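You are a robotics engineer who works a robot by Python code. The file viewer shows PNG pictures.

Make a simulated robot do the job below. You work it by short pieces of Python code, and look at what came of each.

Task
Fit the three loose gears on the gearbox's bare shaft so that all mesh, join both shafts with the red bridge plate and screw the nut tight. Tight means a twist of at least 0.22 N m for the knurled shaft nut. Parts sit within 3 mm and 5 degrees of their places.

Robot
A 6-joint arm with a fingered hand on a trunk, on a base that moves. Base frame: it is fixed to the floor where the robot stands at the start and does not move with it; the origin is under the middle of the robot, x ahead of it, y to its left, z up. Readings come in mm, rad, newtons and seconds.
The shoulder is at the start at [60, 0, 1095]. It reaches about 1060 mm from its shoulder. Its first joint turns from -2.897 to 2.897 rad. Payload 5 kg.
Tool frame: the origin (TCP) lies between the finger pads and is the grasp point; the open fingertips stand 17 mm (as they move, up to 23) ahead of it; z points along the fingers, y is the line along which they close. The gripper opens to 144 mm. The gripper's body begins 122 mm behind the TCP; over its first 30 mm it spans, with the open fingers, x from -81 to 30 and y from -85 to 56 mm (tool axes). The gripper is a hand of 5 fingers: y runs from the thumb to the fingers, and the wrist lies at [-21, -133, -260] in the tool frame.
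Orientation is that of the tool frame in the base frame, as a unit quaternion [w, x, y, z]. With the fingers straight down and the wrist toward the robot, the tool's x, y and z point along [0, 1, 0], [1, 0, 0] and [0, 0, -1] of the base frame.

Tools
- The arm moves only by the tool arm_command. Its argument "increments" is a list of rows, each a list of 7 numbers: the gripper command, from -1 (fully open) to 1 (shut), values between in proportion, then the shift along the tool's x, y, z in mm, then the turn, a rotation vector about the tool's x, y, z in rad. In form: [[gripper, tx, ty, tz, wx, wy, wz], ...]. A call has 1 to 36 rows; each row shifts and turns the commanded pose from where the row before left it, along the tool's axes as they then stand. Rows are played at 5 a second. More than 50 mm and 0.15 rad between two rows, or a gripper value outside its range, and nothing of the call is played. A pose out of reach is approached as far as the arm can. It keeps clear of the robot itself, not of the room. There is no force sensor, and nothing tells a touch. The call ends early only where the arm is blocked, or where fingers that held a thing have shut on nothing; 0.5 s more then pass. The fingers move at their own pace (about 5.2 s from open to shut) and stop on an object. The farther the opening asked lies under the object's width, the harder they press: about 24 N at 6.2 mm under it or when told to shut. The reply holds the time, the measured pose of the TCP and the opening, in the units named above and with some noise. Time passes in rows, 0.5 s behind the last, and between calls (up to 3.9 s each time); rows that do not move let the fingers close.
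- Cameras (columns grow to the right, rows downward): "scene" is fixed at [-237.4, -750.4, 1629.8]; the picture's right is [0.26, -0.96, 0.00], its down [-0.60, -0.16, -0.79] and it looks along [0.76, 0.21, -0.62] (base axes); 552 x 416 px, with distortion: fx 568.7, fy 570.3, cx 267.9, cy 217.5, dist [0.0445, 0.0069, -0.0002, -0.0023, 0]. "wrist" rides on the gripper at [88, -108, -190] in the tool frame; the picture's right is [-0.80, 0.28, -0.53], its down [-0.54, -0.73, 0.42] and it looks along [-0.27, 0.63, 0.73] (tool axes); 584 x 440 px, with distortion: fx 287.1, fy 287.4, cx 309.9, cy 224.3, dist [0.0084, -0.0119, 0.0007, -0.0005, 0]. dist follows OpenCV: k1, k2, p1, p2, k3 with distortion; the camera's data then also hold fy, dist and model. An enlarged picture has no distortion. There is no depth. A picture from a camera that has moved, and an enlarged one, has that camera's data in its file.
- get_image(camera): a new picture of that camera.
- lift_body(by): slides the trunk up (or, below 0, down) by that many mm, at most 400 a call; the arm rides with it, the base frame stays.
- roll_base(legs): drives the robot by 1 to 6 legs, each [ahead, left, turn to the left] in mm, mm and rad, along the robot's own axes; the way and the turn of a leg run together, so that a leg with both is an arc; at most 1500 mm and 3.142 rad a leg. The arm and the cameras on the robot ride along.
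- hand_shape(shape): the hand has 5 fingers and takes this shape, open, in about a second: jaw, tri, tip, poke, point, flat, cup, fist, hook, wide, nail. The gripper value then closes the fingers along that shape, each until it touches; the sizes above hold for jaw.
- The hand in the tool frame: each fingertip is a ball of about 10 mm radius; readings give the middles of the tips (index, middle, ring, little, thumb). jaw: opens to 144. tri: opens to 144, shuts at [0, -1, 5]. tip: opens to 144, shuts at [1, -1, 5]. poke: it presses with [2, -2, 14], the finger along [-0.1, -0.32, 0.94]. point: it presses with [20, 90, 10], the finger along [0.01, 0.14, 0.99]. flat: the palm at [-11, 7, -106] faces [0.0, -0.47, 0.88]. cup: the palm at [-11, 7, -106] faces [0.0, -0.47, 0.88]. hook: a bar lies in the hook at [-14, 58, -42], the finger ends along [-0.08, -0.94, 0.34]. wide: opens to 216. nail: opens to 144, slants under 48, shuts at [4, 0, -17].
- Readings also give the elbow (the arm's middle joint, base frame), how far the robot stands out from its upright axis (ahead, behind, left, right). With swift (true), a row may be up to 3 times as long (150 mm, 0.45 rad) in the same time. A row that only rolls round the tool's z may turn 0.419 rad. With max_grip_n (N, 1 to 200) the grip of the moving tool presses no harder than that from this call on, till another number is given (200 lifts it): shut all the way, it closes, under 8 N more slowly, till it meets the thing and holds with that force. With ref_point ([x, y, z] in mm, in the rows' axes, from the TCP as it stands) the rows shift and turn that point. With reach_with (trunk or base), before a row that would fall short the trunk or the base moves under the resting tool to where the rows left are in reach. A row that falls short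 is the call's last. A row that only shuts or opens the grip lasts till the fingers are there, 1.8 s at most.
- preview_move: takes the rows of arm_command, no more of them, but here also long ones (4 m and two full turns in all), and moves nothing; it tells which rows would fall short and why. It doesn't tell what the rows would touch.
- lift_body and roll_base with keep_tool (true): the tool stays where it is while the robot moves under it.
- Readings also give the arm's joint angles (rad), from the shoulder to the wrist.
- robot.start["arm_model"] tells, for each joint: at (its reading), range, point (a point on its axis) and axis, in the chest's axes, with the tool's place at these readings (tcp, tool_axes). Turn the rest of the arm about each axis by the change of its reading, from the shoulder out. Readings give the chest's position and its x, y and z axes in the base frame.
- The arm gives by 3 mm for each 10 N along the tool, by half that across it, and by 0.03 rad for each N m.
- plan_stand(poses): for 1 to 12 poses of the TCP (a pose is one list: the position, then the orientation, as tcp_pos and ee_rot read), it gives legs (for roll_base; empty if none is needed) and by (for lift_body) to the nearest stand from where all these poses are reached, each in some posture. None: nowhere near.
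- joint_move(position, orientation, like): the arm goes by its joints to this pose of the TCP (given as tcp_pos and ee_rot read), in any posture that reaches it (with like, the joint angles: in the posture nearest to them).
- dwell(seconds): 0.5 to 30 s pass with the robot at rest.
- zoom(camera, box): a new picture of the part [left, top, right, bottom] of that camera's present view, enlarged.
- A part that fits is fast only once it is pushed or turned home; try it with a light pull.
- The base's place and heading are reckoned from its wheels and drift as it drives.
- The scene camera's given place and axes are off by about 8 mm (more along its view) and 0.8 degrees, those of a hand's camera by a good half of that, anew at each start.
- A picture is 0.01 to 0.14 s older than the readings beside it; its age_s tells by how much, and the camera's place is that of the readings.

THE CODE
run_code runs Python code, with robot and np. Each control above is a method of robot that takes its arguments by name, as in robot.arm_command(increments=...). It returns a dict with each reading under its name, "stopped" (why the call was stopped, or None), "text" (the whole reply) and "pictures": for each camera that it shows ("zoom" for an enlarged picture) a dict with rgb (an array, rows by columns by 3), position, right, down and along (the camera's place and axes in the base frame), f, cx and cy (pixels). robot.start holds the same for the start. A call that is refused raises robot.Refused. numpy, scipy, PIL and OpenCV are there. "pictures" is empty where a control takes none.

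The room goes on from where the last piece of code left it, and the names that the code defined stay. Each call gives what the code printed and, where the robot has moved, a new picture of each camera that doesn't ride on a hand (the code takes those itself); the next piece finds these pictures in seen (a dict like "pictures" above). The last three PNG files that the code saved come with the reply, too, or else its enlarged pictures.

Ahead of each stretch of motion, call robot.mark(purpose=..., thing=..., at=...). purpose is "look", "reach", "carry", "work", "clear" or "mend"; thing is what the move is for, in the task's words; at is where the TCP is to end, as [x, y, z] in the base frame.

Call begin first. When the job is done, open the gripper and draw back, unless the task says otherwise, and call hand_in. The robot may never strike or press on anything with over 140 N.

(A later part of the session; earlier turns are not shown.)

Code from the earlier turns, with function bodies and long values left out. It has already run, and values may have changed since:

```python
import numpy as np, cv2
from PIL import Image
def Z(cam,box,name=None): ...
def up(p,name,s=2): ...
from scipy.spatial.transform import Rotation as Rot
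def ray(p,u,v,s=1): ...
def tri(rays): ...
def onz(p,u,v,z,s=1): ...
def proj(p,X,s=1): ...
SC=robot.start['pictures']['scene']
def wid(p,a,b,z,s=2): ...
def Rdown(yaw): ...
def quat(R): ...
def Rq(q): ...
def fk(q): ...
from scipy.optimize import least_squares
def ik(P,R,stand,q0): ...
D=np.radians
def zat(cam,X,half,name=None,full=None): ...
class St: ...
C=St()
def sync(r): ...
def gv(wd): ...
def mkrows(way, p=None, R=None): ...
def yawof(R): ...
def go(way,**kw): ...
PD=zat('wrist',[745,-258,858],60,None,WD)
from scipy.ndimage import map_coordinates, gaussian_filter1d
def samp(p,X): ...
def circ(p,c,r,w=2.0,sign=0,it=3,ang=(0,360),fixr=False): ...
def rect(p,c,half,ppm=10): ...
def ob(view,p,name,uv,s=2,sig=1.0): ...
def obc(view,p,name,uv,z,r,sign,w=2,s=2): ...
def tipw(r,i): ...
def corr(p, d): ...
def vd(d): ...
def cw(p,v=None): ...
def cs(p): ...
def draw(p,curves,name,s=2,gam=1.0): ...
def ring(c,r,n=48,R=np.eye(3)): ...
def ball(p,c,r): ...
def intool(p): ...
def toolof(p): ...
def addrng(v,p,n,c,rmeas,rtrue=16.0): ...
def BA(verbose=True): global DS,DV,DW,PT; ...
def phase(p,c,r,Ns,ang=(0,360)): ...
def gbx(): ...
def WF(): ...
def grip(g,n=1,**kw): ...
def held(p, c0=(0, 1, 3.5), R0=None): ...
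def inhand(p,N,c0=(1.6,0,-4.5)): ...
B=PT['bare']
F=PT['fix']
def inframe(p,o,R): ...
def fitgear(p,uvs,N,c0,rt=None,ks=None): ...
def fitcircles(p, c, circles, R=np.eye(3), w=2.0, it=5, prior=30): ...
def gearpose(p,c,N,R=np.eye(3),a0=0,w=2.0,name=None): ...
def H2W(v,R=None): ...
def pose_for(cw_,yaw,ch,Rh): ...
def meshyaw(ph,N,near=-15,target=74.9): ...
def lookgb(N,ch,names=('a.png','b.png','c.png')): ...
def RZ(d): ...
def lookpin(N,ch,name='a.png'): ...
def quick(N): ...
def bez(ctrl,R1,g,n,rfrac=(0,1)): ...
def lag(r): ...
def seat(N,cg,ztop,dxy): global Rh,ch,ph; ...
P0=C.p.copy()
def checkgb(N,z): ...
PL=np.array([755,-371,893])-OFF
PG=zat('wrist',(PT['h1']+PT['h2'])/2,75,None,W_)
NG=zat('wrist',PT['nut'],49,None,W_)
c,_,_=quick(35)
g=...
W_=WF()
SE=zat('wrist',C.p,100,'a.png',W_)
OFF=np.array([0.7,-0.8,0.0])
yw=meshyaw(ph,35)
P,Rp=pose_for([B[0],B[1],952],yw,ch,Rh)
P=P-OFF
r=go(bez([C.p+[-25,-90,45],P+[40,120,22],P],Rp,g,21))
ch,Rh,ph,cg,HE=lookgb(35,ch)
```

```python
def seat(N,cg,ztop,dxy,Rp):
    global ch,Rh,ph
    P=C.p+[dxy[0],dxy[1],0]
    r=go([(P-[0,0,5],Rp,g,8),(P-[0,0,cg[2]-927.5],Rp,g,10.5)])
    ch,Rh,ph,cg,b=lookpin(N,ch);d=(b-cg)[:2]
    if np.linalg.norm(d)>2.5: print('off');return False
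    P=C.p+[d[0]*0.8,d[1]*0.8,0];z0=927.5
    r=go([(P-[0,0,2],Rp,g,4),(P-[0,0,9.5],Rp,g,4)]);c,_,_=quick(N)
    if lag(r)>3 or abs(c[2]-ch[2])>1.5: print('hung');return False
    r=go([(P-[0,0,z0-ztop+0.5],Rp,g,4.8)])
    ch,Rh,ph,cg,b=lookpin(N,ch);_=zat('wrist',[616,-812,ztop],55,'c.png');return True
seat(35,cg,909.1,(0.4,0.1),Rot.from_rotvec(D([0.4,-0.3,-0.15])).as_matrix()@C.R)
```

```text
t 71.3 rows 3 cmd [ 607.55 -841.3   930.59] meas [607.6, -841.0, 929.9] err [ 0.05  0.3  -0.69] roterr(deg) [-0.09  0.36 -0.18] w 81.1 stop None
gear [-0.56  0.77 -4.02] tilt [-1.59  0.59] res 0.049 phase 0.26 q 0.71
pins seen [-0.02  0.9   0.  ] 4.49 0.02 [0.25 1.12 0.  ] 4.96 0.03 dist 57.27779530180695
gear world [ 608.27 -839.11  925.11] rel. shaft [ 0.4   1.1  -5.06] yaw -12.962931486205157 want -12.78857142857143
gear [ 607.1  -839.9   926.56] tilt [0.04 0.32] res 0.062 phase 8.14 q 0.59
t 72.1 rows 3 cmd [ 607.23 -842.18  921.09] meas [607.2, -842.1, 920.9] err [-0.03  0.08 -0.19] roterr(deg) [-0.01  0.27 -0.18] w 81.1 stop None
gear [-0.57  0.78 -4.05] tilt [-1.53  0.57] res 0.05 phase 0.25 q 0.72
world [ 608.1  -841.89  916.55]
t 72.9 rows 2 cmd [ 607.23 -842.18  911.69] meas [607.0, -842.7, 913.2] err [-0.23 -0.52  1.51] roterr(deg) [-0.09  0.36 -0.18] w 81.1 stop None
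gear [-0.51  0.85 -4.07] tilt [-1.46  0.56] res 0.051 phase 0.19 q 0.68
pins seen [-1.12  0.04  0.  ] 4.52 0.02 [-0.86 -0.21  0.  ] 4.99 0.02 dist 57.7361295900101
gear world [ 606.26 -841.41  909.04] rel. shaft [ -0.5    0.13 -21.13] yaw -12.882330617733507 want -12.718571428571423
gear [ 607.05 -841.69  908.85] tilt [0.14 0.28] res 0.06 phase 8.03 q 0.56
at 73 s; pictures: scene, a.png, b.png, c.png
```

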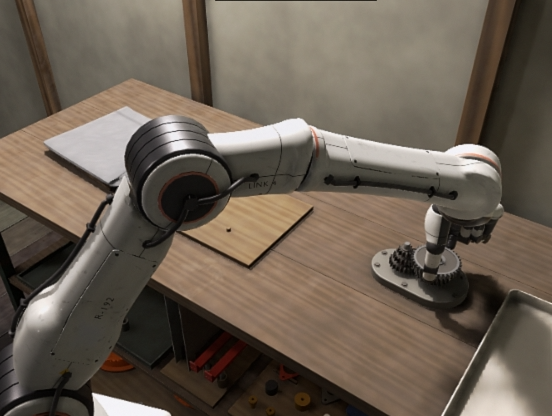

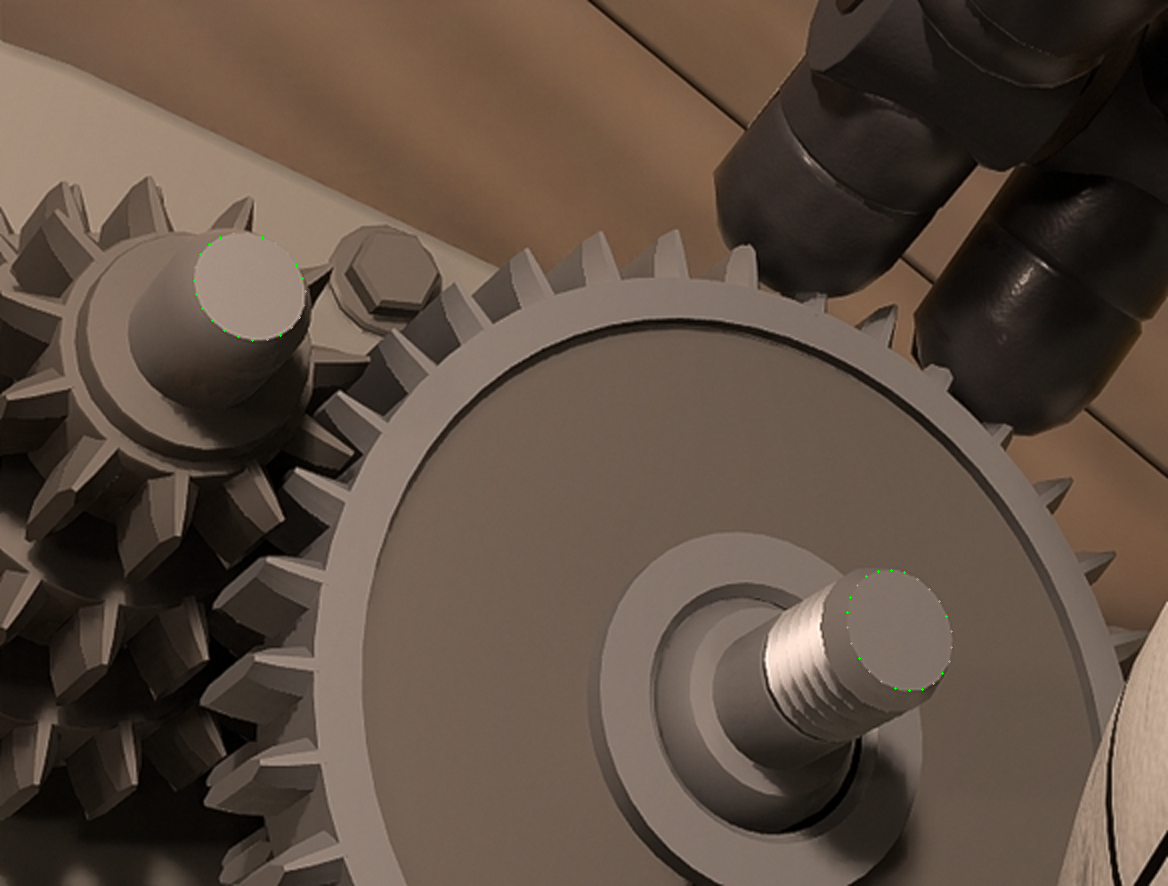

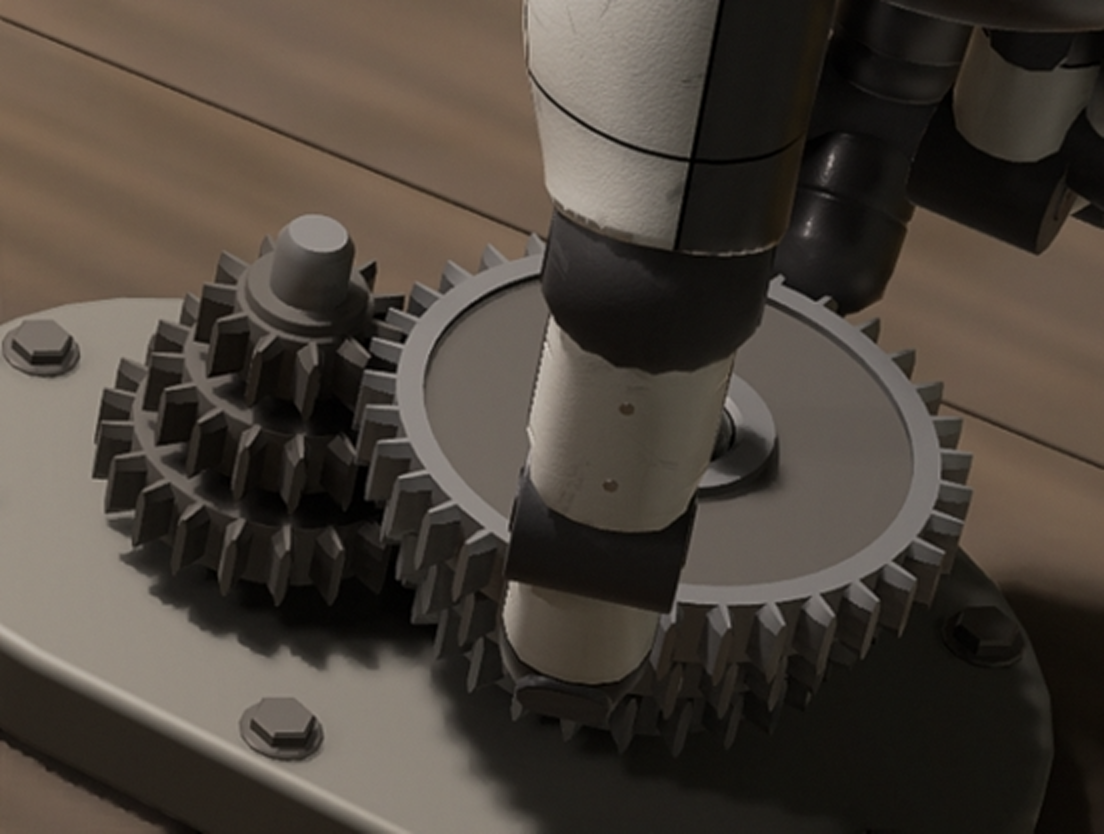

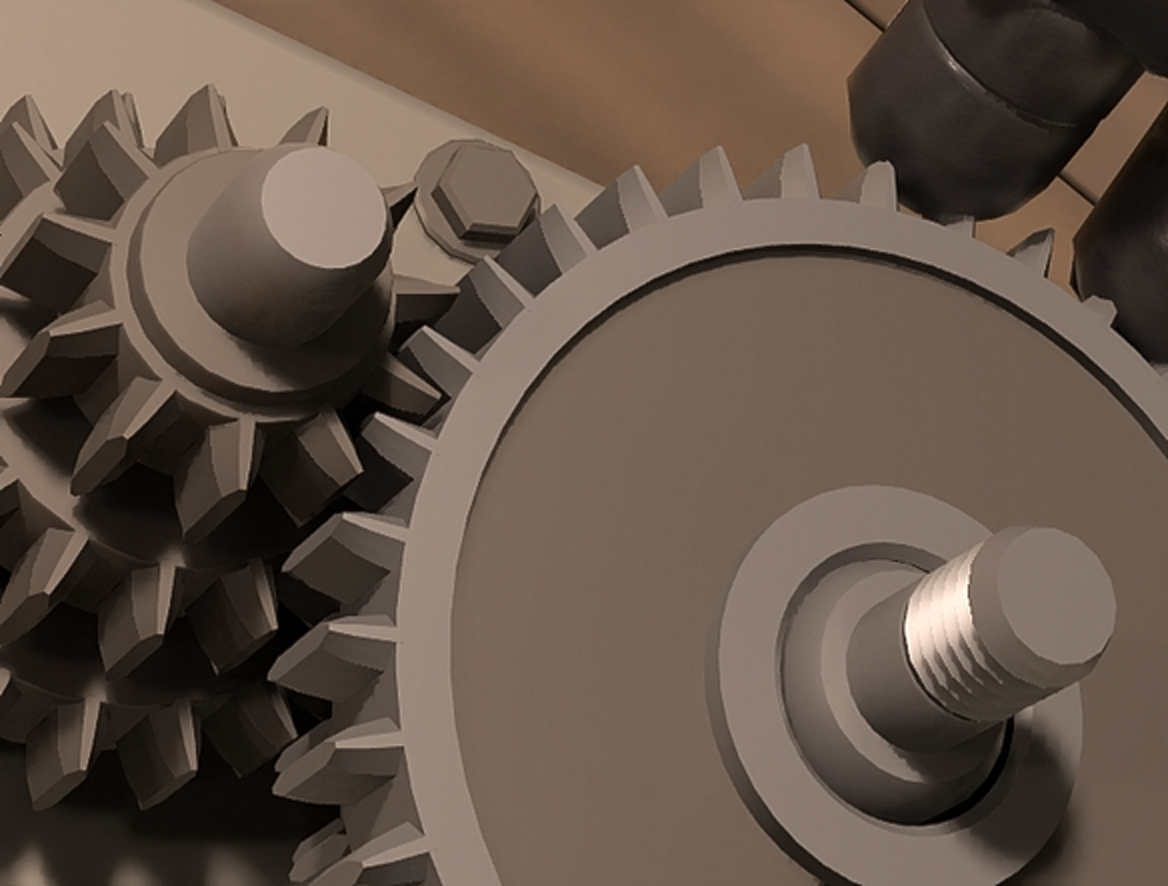

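```python
up(PG,'a.png');up(NG,'b.png')
q=cw(PG)
for k in ('h1','h2'): print(circ(q,PT[k],6.7,1.5,1,it=4))
c=(PT['h1']+PT['h2'])/2;a=np.degrees(np.arctan2(*(PT['h2']-PT['h1'])[1::-1]));print(c,a)
Image.fromarray(np.hstack([rect(inframe(q,c,RZ(a)),[0,0,0],50,8),rect(inframe(cw(PD,'D'),c,RZ(a)),[0,0,0],50,8)])).save('c.png')
```

```text
(array([ 719.95, -248.62,  862.59]), np.float64(6.923401959219795), np.float64(0.017280627741232735))
(array([ 772.32, -272.19,  862.59]), np.float64(6.8414624466811285), np.float64(0.03449215249955051))
[ 746.   -259.65  862.59] -24.38505655320145
at 73 s; pictures: a.png, b.png, c.png
```

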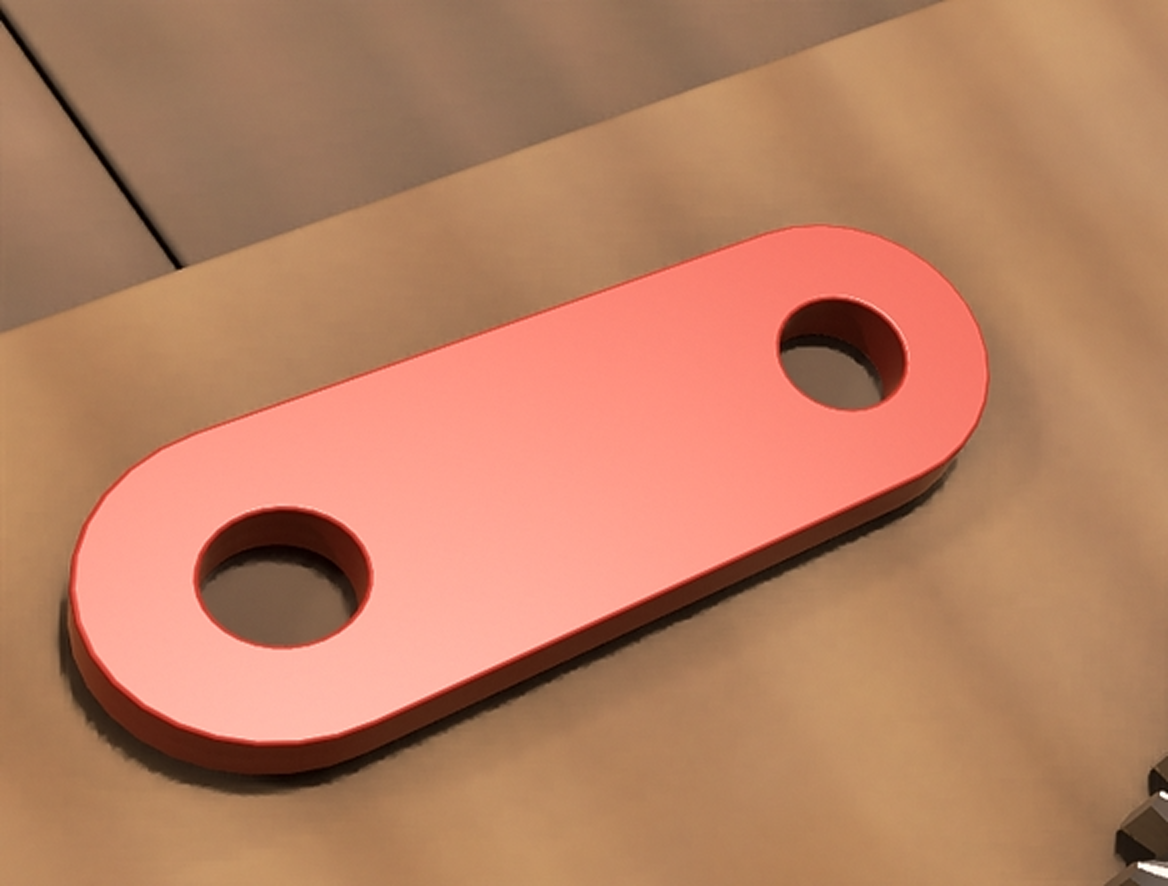

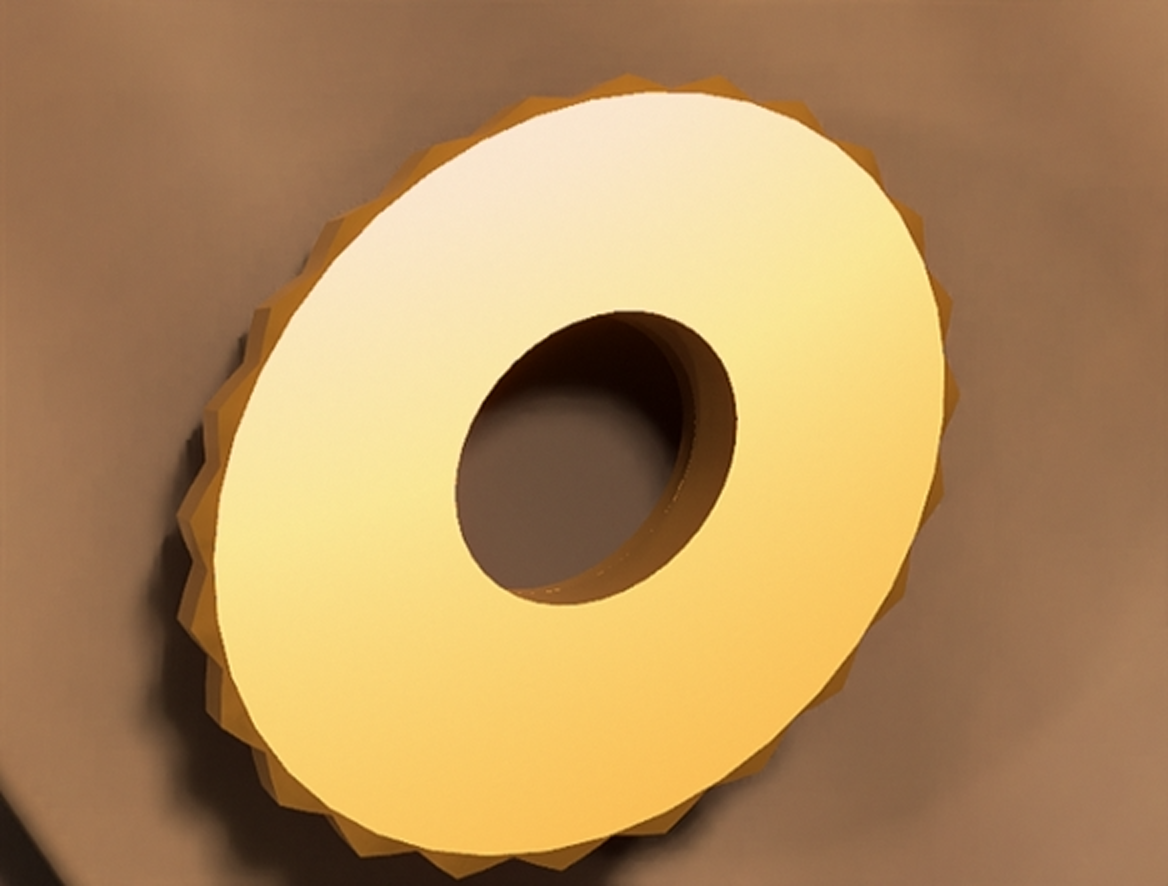

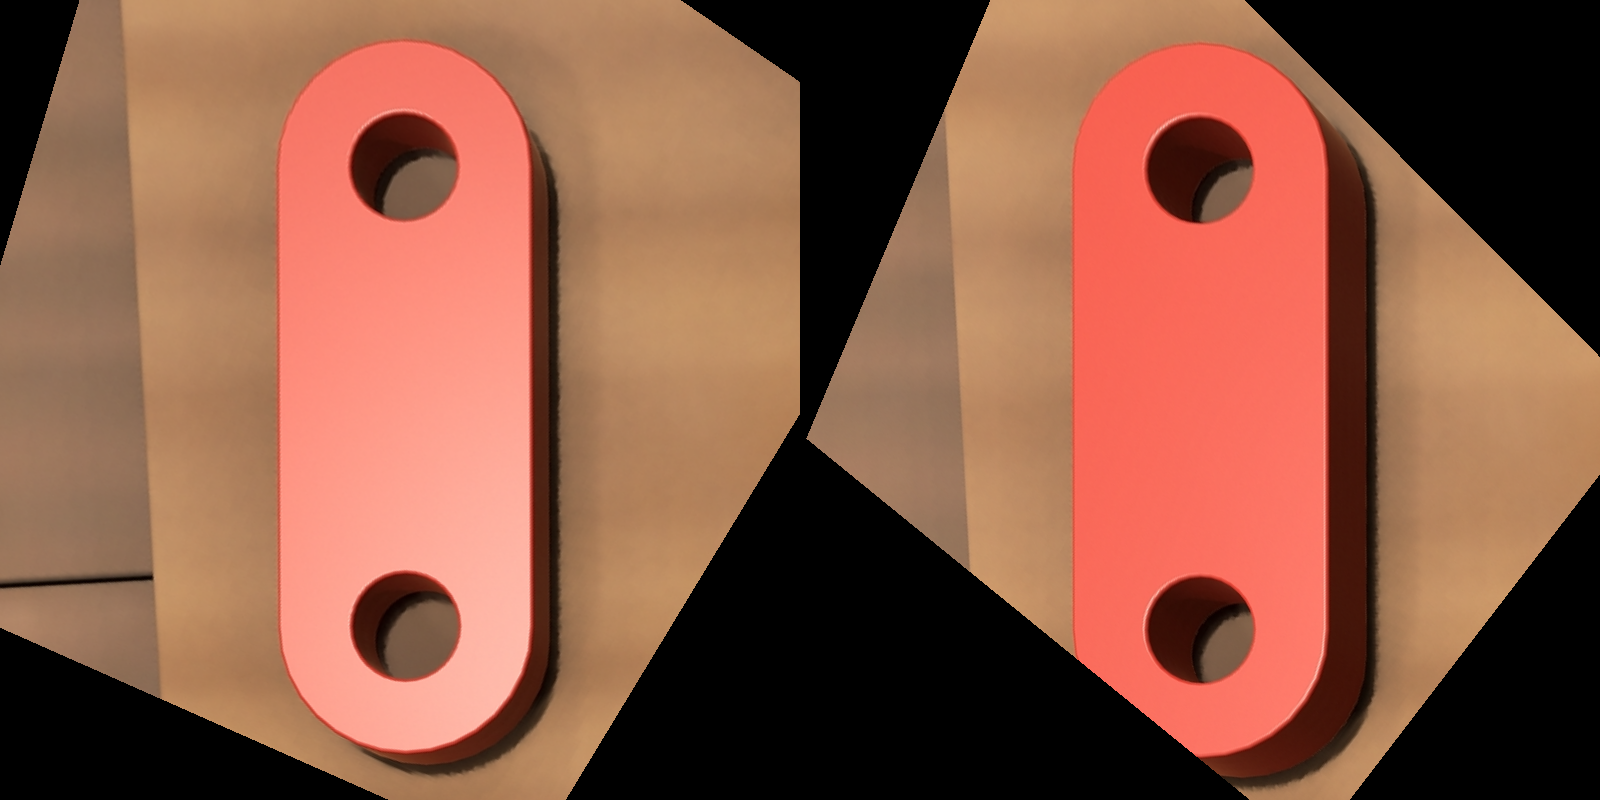

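```python
robot.mark(purpose='clear',thing='large gear',at=(C.p+[0,0,50]).tolist())
r=grip(gv(102),1)
P0=C.p.copy()
r=go([(P0+[0,0,18],C.R,gv(108),25),(P0+[0,0,50],C.R,gv(114),50)])
checkgb(35,909.2)
cP=np.array([746.0,-260.0,862.3]);PL=cP+[0,0,28]-OFF
robot.mark(purpose='reach',thing='red bridge plate',at=[746,-260,852])
r=robot.hand_shape(shape='nail');print(r['width'],r['fingertips'])
way=bez([C.p+[35,130,22],PL+[-22,-90,70],PL],Rdown(D(65.7)),gv(44),21)
pv=robot.preview_move(increments=mkrows(way)[0])['text'];print(pv)
if pv.startswith('every'):
    r=go(way);print(r['text'])
    W_=WF();SE=zat('wrist',cP+[0,0,15],90,'a.png',W_);HE=zat('scene',cP+[0,0,15],46,'c.png',cs(SC))
```

```text
t 74.2 w 103.9 err [-0.53 -0.12  1.31] tips [[12.2, 60.7, 5.9], [-13.5, 60.6, 6.7], [0.1, -62.7, 4.2]] None
t 75.2 rows 2 cmd [ 607.23 -842.18  961.69] meas [607.9, -842.5, 962.0] err [ 0.67 -0.32  0.31] roterr(deg) [-0.09  0.36 -0.18] w 115.8 stop None
gear [ 606.42 -841.46  909.15] tilt [0.   0.06] res 0.06 phase 7.85 q 0.66
gear [ 606.26 -840.17  908.61] tilt [-0.04 -0.07] res 0.039 phase 7.53 q 0.75
[-1.15  1.28  0.  ]
[(21, np.float64(0.68), np.float64(14.06))]
[(16, np.float64(0.76), np.float64(7.72))]
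[(11, np.float64(0.68), np.float64(26.05))]
130.3 [[0.4, 80.9, 3.9], [-13.6, -4.3, -59.6], [-35.3, -10.2, -79.5], [-52.8, -12.3, -87.7], [0.0, -81.6, 3.2]]
every row is in reach
fingertips at the last pose, as now bent (base frame): [[780.0, -186.0, 887.0], [756.0, -270.0, 953.0], [775.0, -284.0, 970.0], [789.0, -293.0, 979.0], [713.0, -336.0, 888.0]]
t 82.2 rows 24 cmd [ 745.3 -259.2  890.3] meas [746.1, -261.7, 890.7] err [ 0.8 -2.5  0.4] roterr(deg) [-0.05 -0.22 -0.52] w 42.2 stop None
time_s: 82.2
tcp_pos: [746.1, -261.7, 890.7]
ee_rot: [0.002, 0.215, 0.977, 0.0]
width: 42.2
shape: nail
fingertips: [[2.0, 32.2, -15.8], [-12.0, -6.2, -66.9], [-35.3, -10.2, -79.5], [-51.6, -11.8, -88.2], [2.2, -33.4, -18.0]]
joint angles: [0.07, 0.482, 0.0, 1.515, 0.393, 1.204, -1.904]
elbow: [319.8, -359.0, 1285.5]
joints allow a turn about the tool's z of: [0.873, -1.047]
trunk travel left (down, up): [-399.0, 191.0]
robot x, y, heading: [62.2, -343.8, -0.014]
stands out: [778.0, 319.0, 319.0, 319.0]
chest position: [63.8, -343.3, 989.5]
chest axes: [[0.9999, -0.0113, -0.0014], [0.0113, 0.9999, -0.0004], [0.0014, 0.0003, 1.0]]
at 82 s; pictures: scene, b.png, a.png, c.png
```

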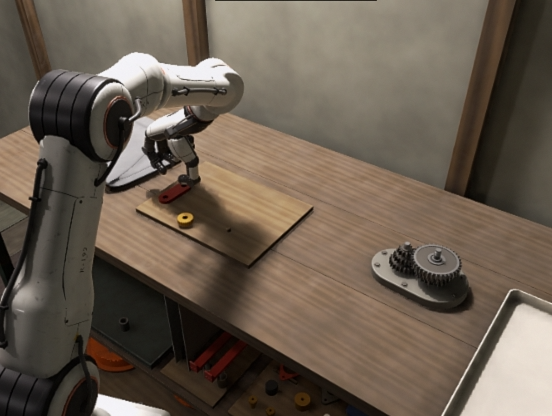

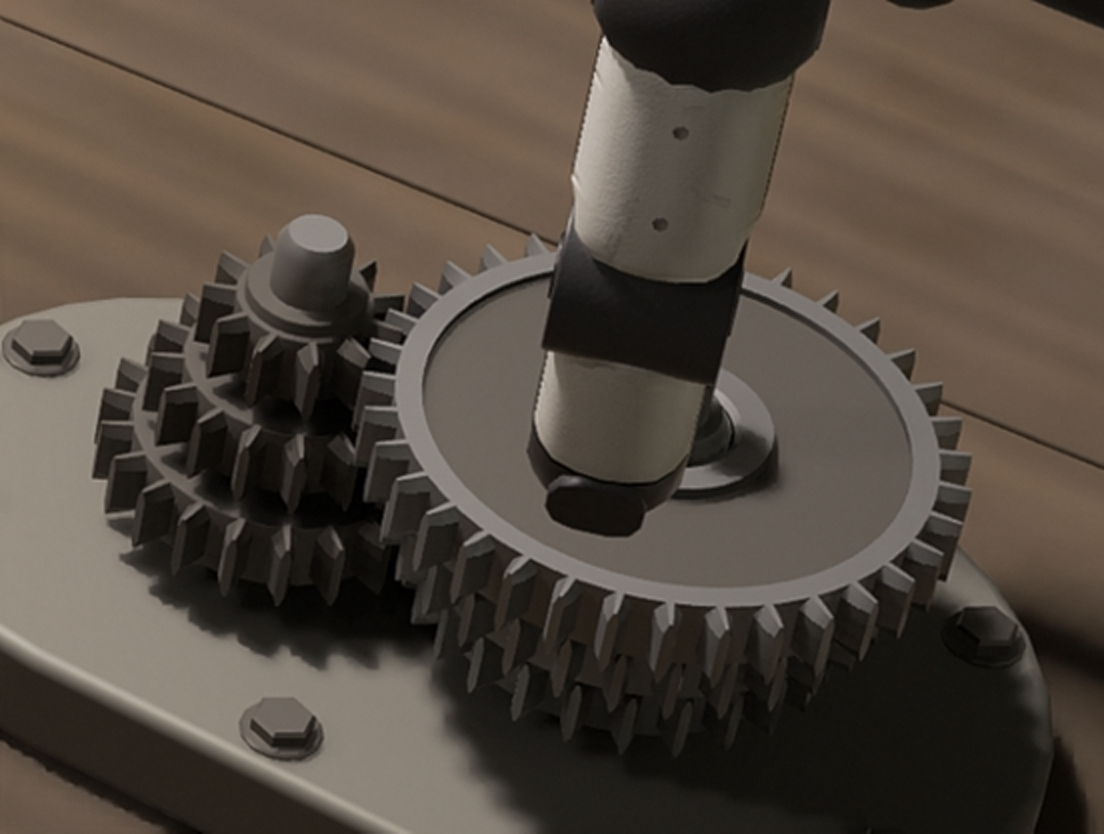

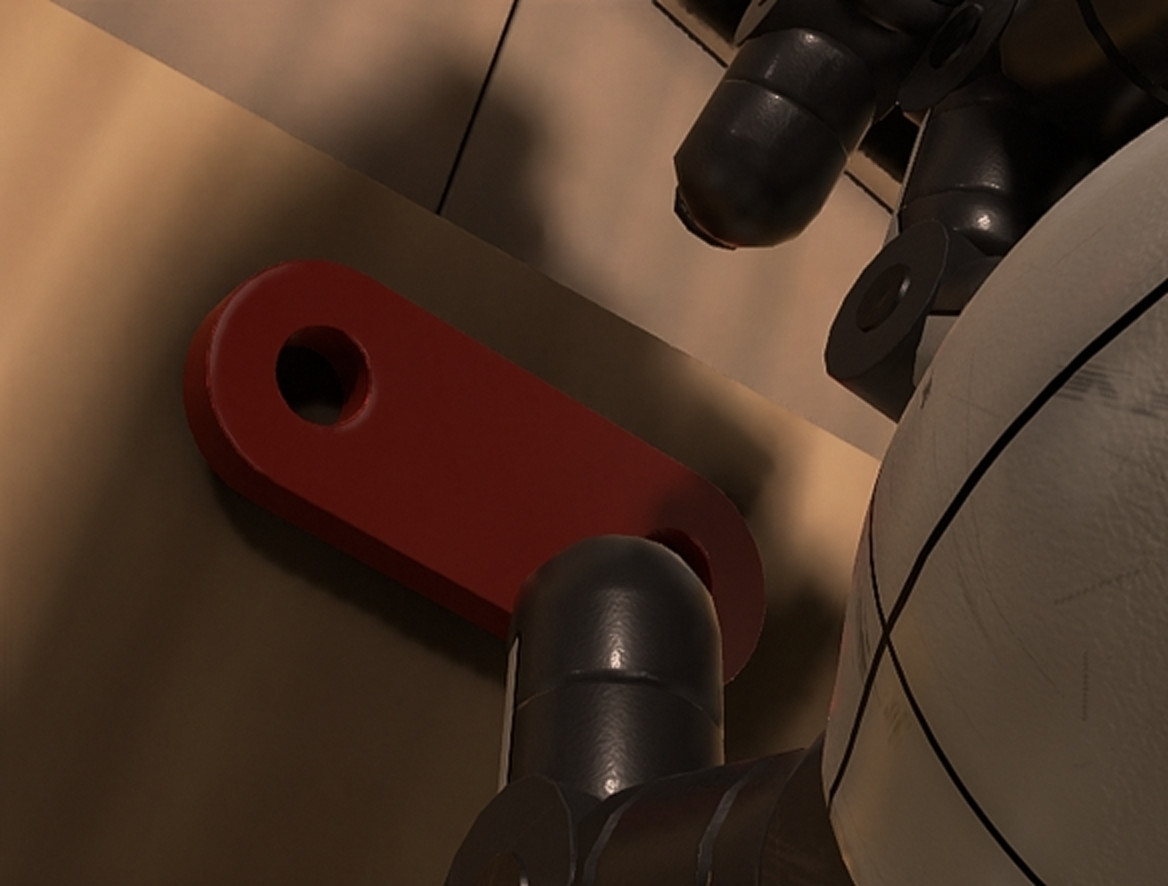

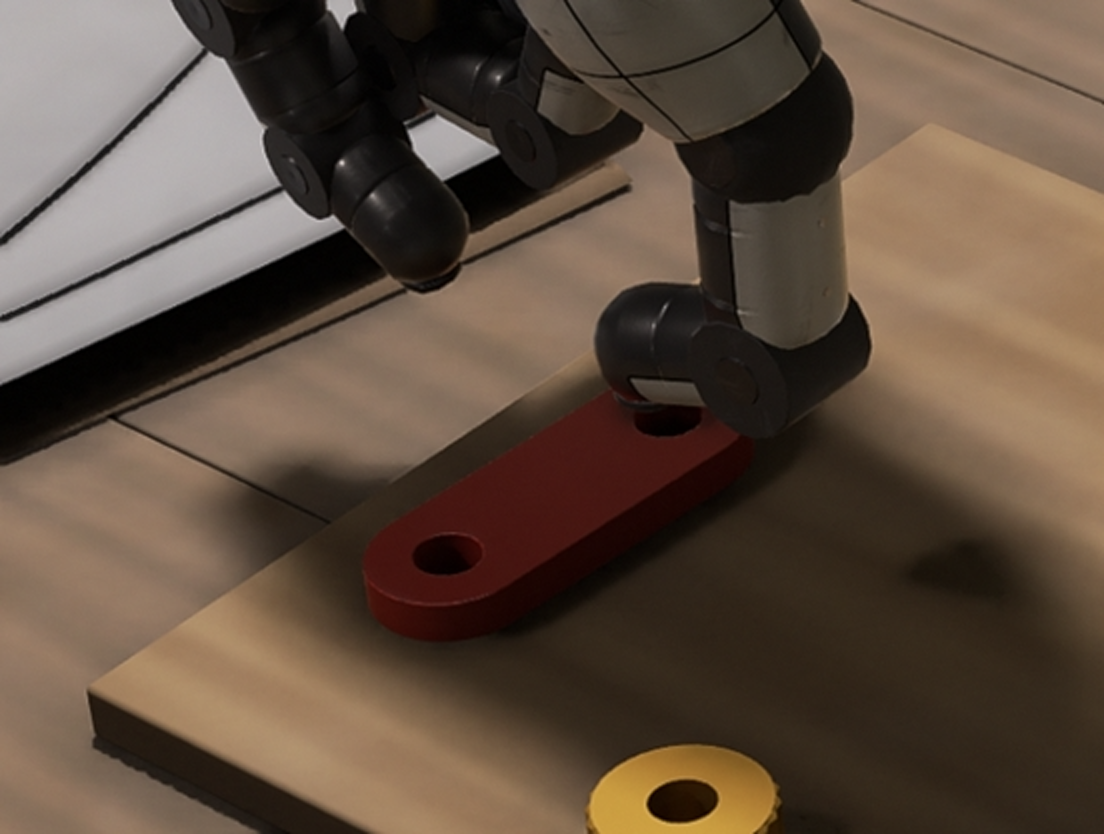

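```python
def platemodel():
    M=[]
    for sg in (1,-1):
        for t in np.radians(np.arange(-90,91,4)): M.append([sg*(28.75+15.9*np.cos(t)),15.9*np.sin(t),sg*np.cos(t),np.sin(t),0])
        for x in np.arange(-28,28.1,1): M.append([x,sg*15.9,0,sg,0])
        for t in np.radians(np.arange(0,360,5)): M.append([sg*28.75+6.7*np.cos(t),6.7*np.sin(t),-np.cos(t),-np.sin(t),1])
    return np.array(M)
PMod=platemodel()
def platepose(p,c,R,w=3,it=7,name=None):
    c=np.array(c,float)
    for k in range(it):
        X=np.c_[PMod[:,:2],-0.3+0*PMod[:,0]];Nn=np.c_[PMod[:,2:4],0*PMod[:,0]]
        v=R.T@(p['position']-c)-X;v/=np.linalg.norm(v,axis=1)[:,None];near=((v*Nn).sum(1)>0.15)&(PMod[:,4]==0)
        Xb=X[near]-[0,0,8.4];Nb=Nn[near]
        if k<2: X=X[~near];Nn=Nn[~near]
        X=np.vstack([X,Xb]);Nn=np.vstack([Nn,Nb])
        rr=np.linspace(-w,w,81);Q=c+(X[:,None,:]+Nn[:,None,:]*rr[None,:,None])@R.T;I=samp(p,Q)
        G=gaussian_filter1d(np.log(I+15),max(1.5,0.12/(rr[1]-rr[0])),axis=1,order=1)/(rr[1]-rr[0]);gg=np.linalg.norm(G,axis=2)
        ok=~np.isnan(gg).any(1);gg=np.nan_to_num(gg);j=gg.argmax(1);ok&=(gg.max(1)>0.25)&(j>1)&(j<79)
        Ii=np.nan_to_num(I[:,0]);ok&=Ii[:,0]>1.45*Ii[:,1]
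        Dd=(Q[np.arange(len(j)),j]-p['position'])[ok];X=X[ok];Nn=Nn[ok]
        def f(x):
            R2=R@Rot.from_rotvec(x[3:]).as_matrix();o=R2.T@(p['position']-x[:3]);d=Dd@R2
            Y=o+d*((X[:,2]-o[2])/d[:,2])[:,None];return np.r_[((Y-X)*Nn).sum(1),x[3:]*(10 if k<2 else 0.5)]
        s=least_squares(f,[*c,0,0,0],loss='cauchy',f_scale=max(0.08,w*0.15),x_scale=[1,1,1,.02,.02,.02])
        c=s.x[:3];R=R@Rot.from_rotvec(s.x[3:]).as_matrix();w=max(0.6,w*0.7)
    print('plate',c,'euler xyz',Rot.from_matrix(R).as_euler('xyz',degrees=True),'n',ok.sum(),'res',round(np.median(abs(s.fun)),3))
    if name: draw(p,[c+X@R.T],name,gam=0.7)
    return c,R
platepose(cw(PG),cP,RZ(-24.3));platepose(cs(HE),cP,RZ(-24.3))
cp,Rpl=platepose(held(SE),[1,0,-28],RZ(90),name='a.png');print(toolof(SE)[0])
```

```text
plate [ 746.54 -260.28  861.76] euler xyz [ -0.83  -0.23 -24.24] n 367 res 0.031
plate [ 744.83 -260.51  863.48] euler xyz [ -0.33  -0.34 -24.62] n 381 res 0.144
plate [  7.92  -3.04 -45.69] euler xyz [-41.58   5.61  87.07] n 265 res 0.159
[ 746.13 -261.41  889.63]
at 82 s; pictures: a.png
```

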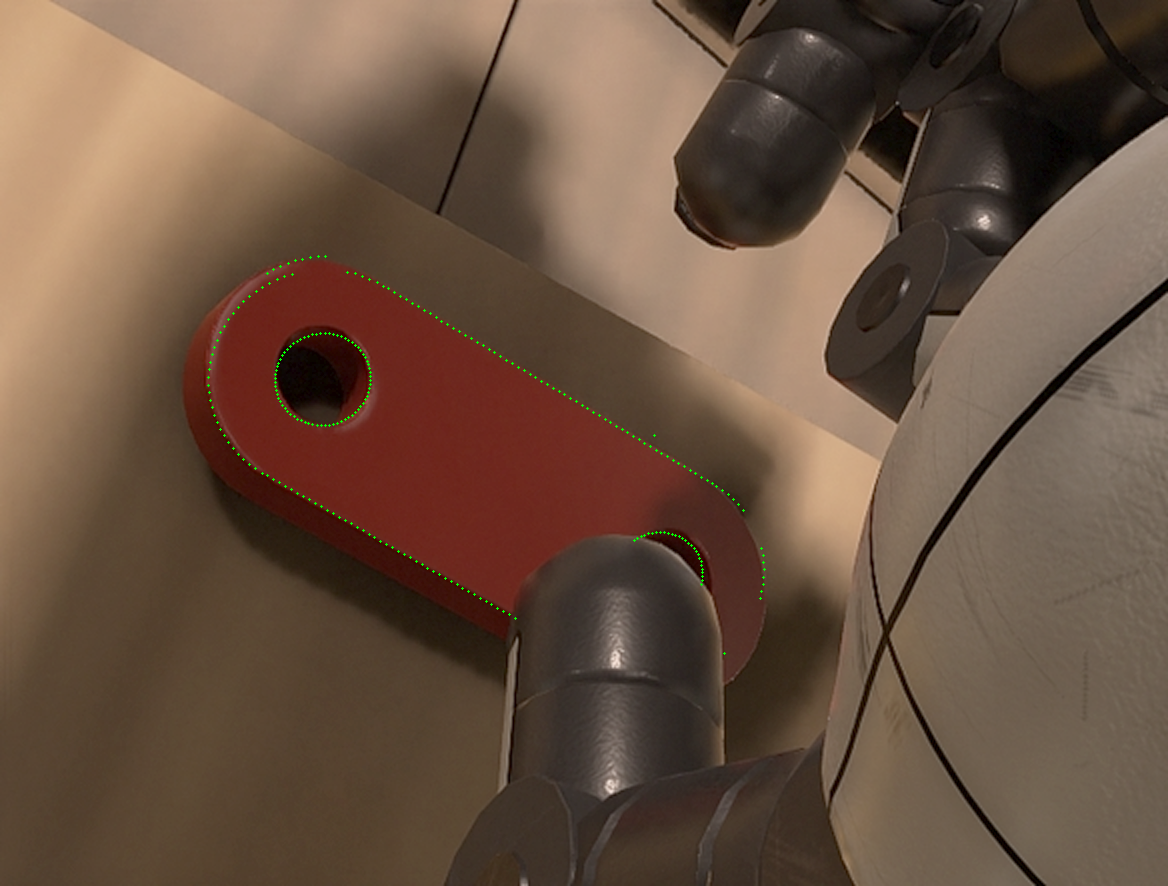

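```python
def platepose(p,c,R,w=3,it=8,name=None,pr=3):
    c=np.array(c,float);R0=R.copy()
    for k in range(it):
        X=np.c_[PMod[:,:2],-0.3+0*PMod[:,0]];Nn=np.c_[PMod[:,2:4],0*PMod[:,0]]
        v=R.T@(p['position']-c)-X;v/=np.linalg.norm(v,axis=1)[:,None];near=((v*Nn).sum(1)>0.0)&(PMod[:,4]==0)
        inner=near|(PMod[:,4]==1);Xb=X[near]-[0,0,8.4];Nb=Nn[near]
        use=~inner if k<3 else (~near|((v*Nn).sum(1)>0.2))
        X=np.vstack([X[use],Xb]);Nn=np.vstack([Nn[use],Nb]);inner=np.r_[inner[use],np.zeros(len(Xb),bool)]
        rr=np.linspace(-w,w,81);Q=c+(X[:,None,:]+Nn[:,None,:]*rr[None,:,None])@R.T;I=samp(p,Q);sg=max(1.5,0.12/(rr[1]-rr[0]))
        L=np.log(I+8);red=L[...,0]-L[...,1]
        g1=-gaussian_filter1d(red,sg,axis=1,order=1)/(rr[1]-rr[0]);g2=abs(gaussian_filter1d(L[...,0],sg,axis=1,order=1))/(rr[1]-rr[0])
        gg=np.where(inner[:,None],g2+np.maximum(g1,0),g1)
        ok=~np.isnan(gg).any(1);gg=np.nan_to_num(gg);j=gg.argmax(1);ok&=(gg.max(1)>0.3)&(j>1)&(j<79)&(np.nan_to_num(red[:,0])>0.45)
        Dd=(Q[np.arange(len(j)),j]-p['position'])[ok];X=X[ok];Nn=Nn[ok]
        def f(x):
            R2=R@Rot.from_rotvec(x[3:]).as_matrix();o=R2.T@(p['position']-x[:3]);d=Dd@R2
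            Y=o+d*((X[:,2]-o[2])/d[:,2])[:,None];e=((Y-X)*Nn).sum(1);fs=max(0.08,w*0.15)
            return np.r_[np.sign(e)*fs*np.sqrt(np.log1p((e/fs)**2)),Rot.from_matrix(R0.T@R2).as_rotvec()[:2]*(30 if k<2 else pr)]
        s=least_squares(f,[*c,0,0,0],x_scale=[1,1,1,.02,.02,.02])
        c=s.x[:3];R=R@Rot.from_rotvec(s.x[3:]).as_matrix();w=max(0.6,w*0.72)
    print('plate',c,'euler xyz',Rot.from_matrix(R).as_euler('xyz',degrees=True),'n',ok.sum(),'res',round(np.median(abs(s.fun)),3))
    if name: draw(p,[c+X@R.T],name,gam=0.7)
    return c,R
platepose(cw(PG),cP,RZ(-24.3));platepose(cs(HE),cP,RZ(-24.3))
cp,Rpl=platepose(held(SE),[1,0,-28],RZ(90),name='a.png')
```

```text
plate [ 752.48 -259.27  851.92] euler xyz [  8.04  -0.49 -24.43] n 229 res 0.041
plate [ 725.65 -270.22  878.75] euler xyz [ -1.24   1.35 -22.72] n 379 res 0.103
plate [ -0.05   2.36 -27.44] euler xyz [ 1.05 -1.33 90.86] n 334 res 0.075
at 82 s; pictures: a.png
```

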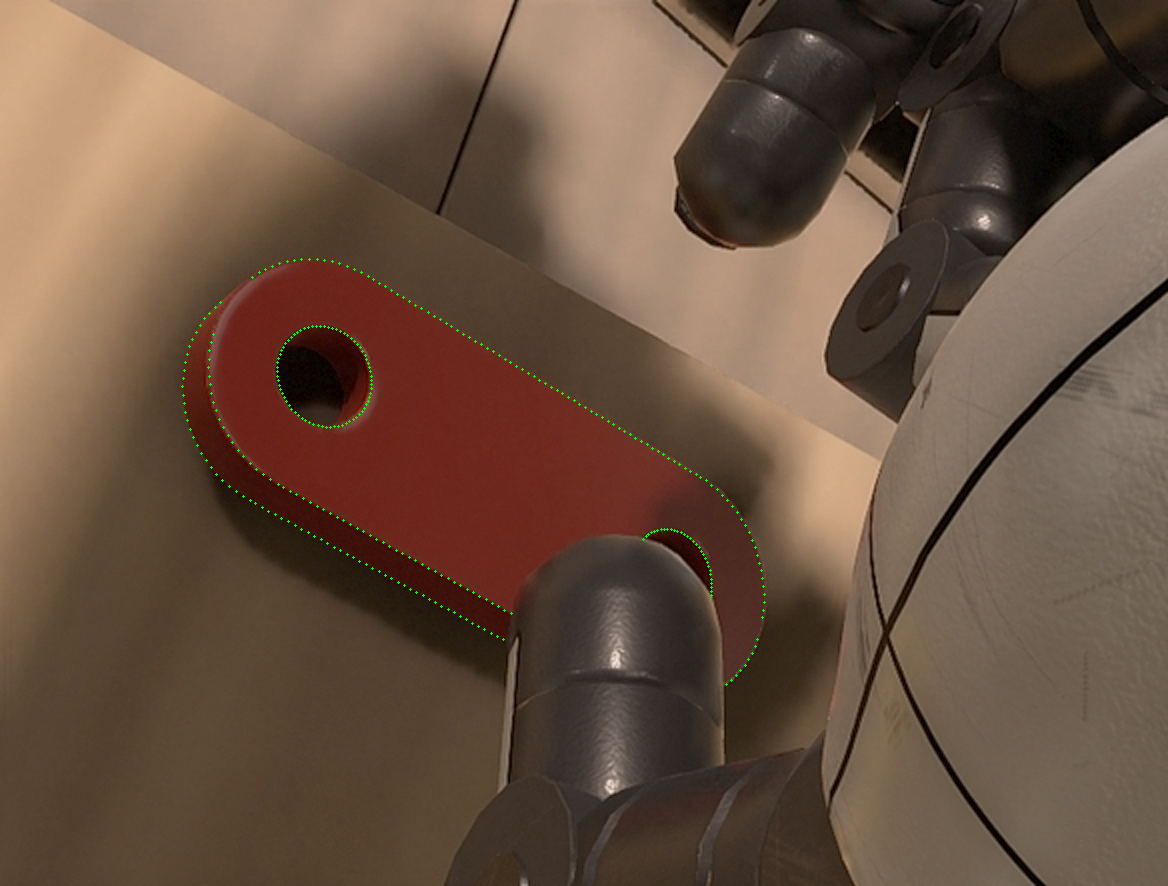

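```python
P=C.p+H2W([0,0.2,-42.0]);Rp=RZ(0.7)@Rot.from_rotvec(C.R[:,0]*D(-0.7)).as_matrix()@C.R
r=go([(P+[0,0,20],Rp,gv(44),11),(P+[0,0,6],Rp,gv(44),7),(P,Rp,gv(44),3)]);print(r['fingertips'])
W_=WF();SE=zat('wrist',cP+[0,0,3],90,None,W_);cp,Rpl=platepose(held(SE),[0,2.1,13.8],RZ(90),name='a.png');HE=zat('scene',cP+[0,0,5],46,'b.png',cs(SC))
```

```text
t 84.0 rows 7 cmd [ 745.12 -259.12  848.3 ] meas [747.6, -261.0, 849.0] err [ 2.48 -1.88  0.7 ] roterr(deg) [-0.15  0.41 -0.3 ] w 42.2 stop None
[[2.0, 32.2, -15.8], [-12.0, -6.2, -66.9], [-35.3, -10.2, -79.5], [-51.6, -11.8, -88.2], [2.2, -33.4, -18.0]]
plate [-0.78  2.19 15.2 ] euler xyz [ 1.46 -1.14 90.43] n 330 res 0.091
at 84 s; pictures: scene, a.png, b.png
```

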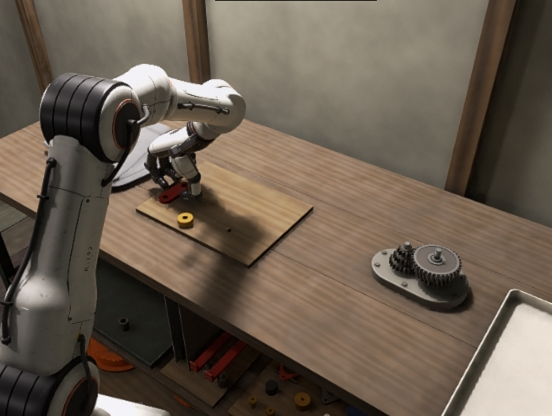

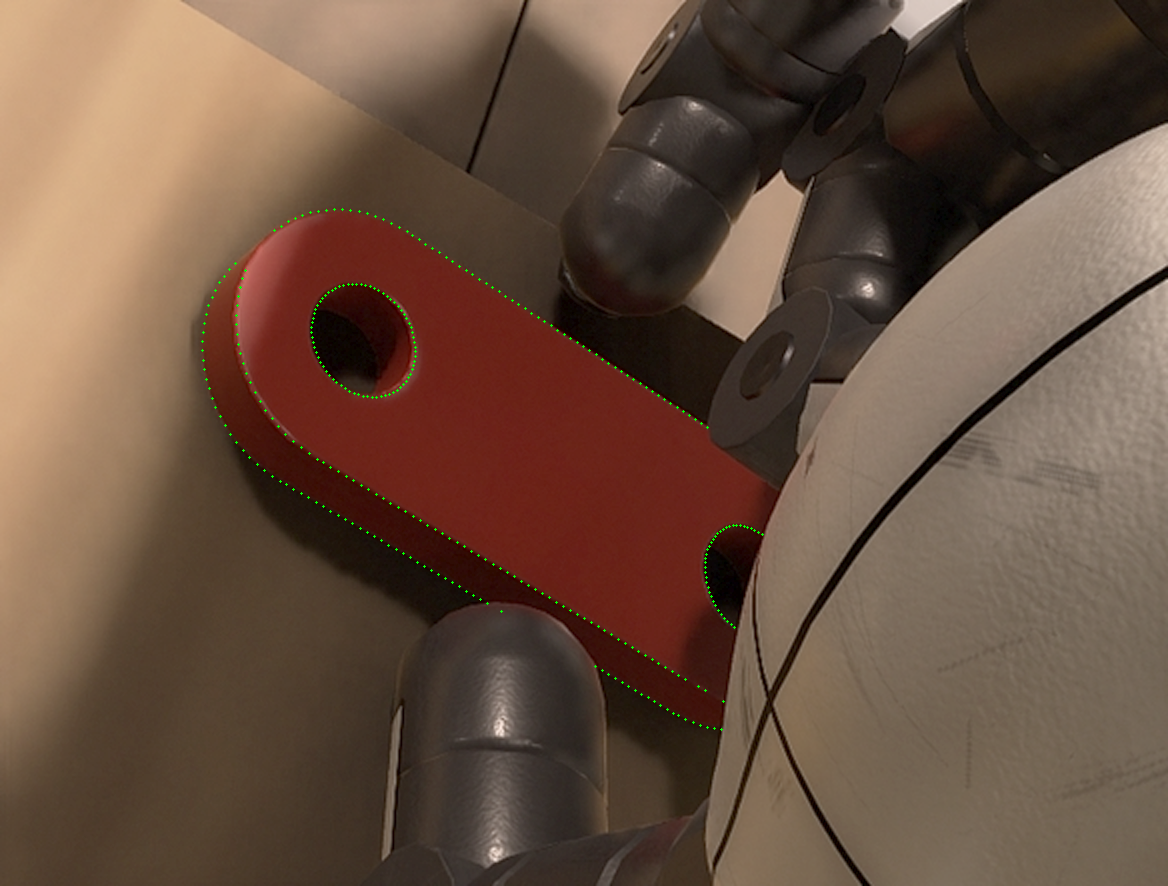

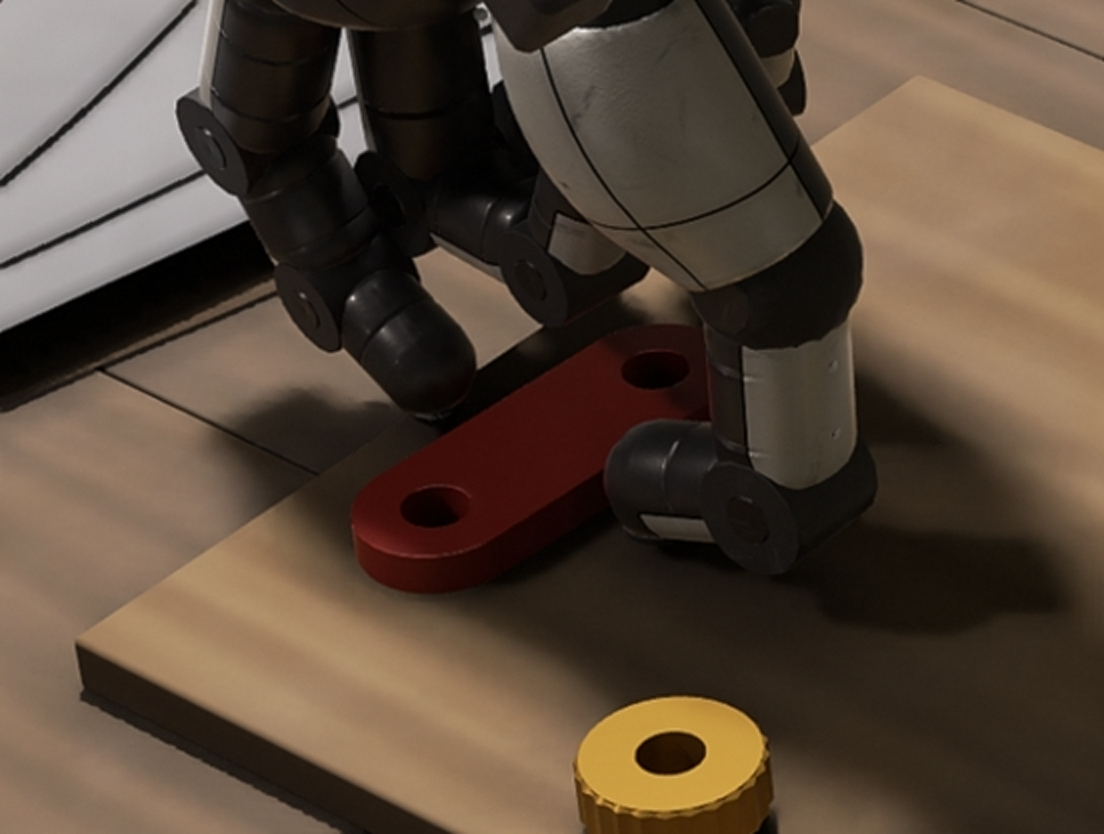

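```python
r=go([(C.p-[0,0,1.5],C.R,gv(44),3)]);print(r['fingertips'])
r=grip(1.0,1,max_grip_n=5)
W_=WF();SE=zat('wrist',cP+[0,0,3],90,None,W_);cp,Rpl=platepose(held(SE),[0,2.1,15],RZ(90),name='a.png');HE=zat('scene',cP+[0,0,5],46,None,cs(SC));draw(cs(HE),[],'b.png',gam=0.6)
```

```text
t 84.3 rows 1 cmd [ 745.12 -259.12  846.8 ] meas [745.7, -260.4, 848.6] err [ 0.58 -1.28  1.8 ] roterr(deg) [-0.15  0.41 -0.3 ] w 42.2 stop None
[[2.0, 32.2, -15.8], [-12.0, -6.2, -66.9], [-35.3, -10.2, -79.5], [-51.6, -11.8, -88.2], [2.2, -33.4, -18.0]]
t 85.8 w 25.9 err [ 0.78 -1.28  2.2 ] tips [[3.8, 21.4, -16.1], [-11.9, -4.9, -74.1], [3.1, -25.4, -18.5]] None
plate [-3.15  2.61 16.43] euler xyz [ 2.35 -1.81 91.69] n 301 res 0.074
at 86 s; pictures: scene, a.png, b.png
```

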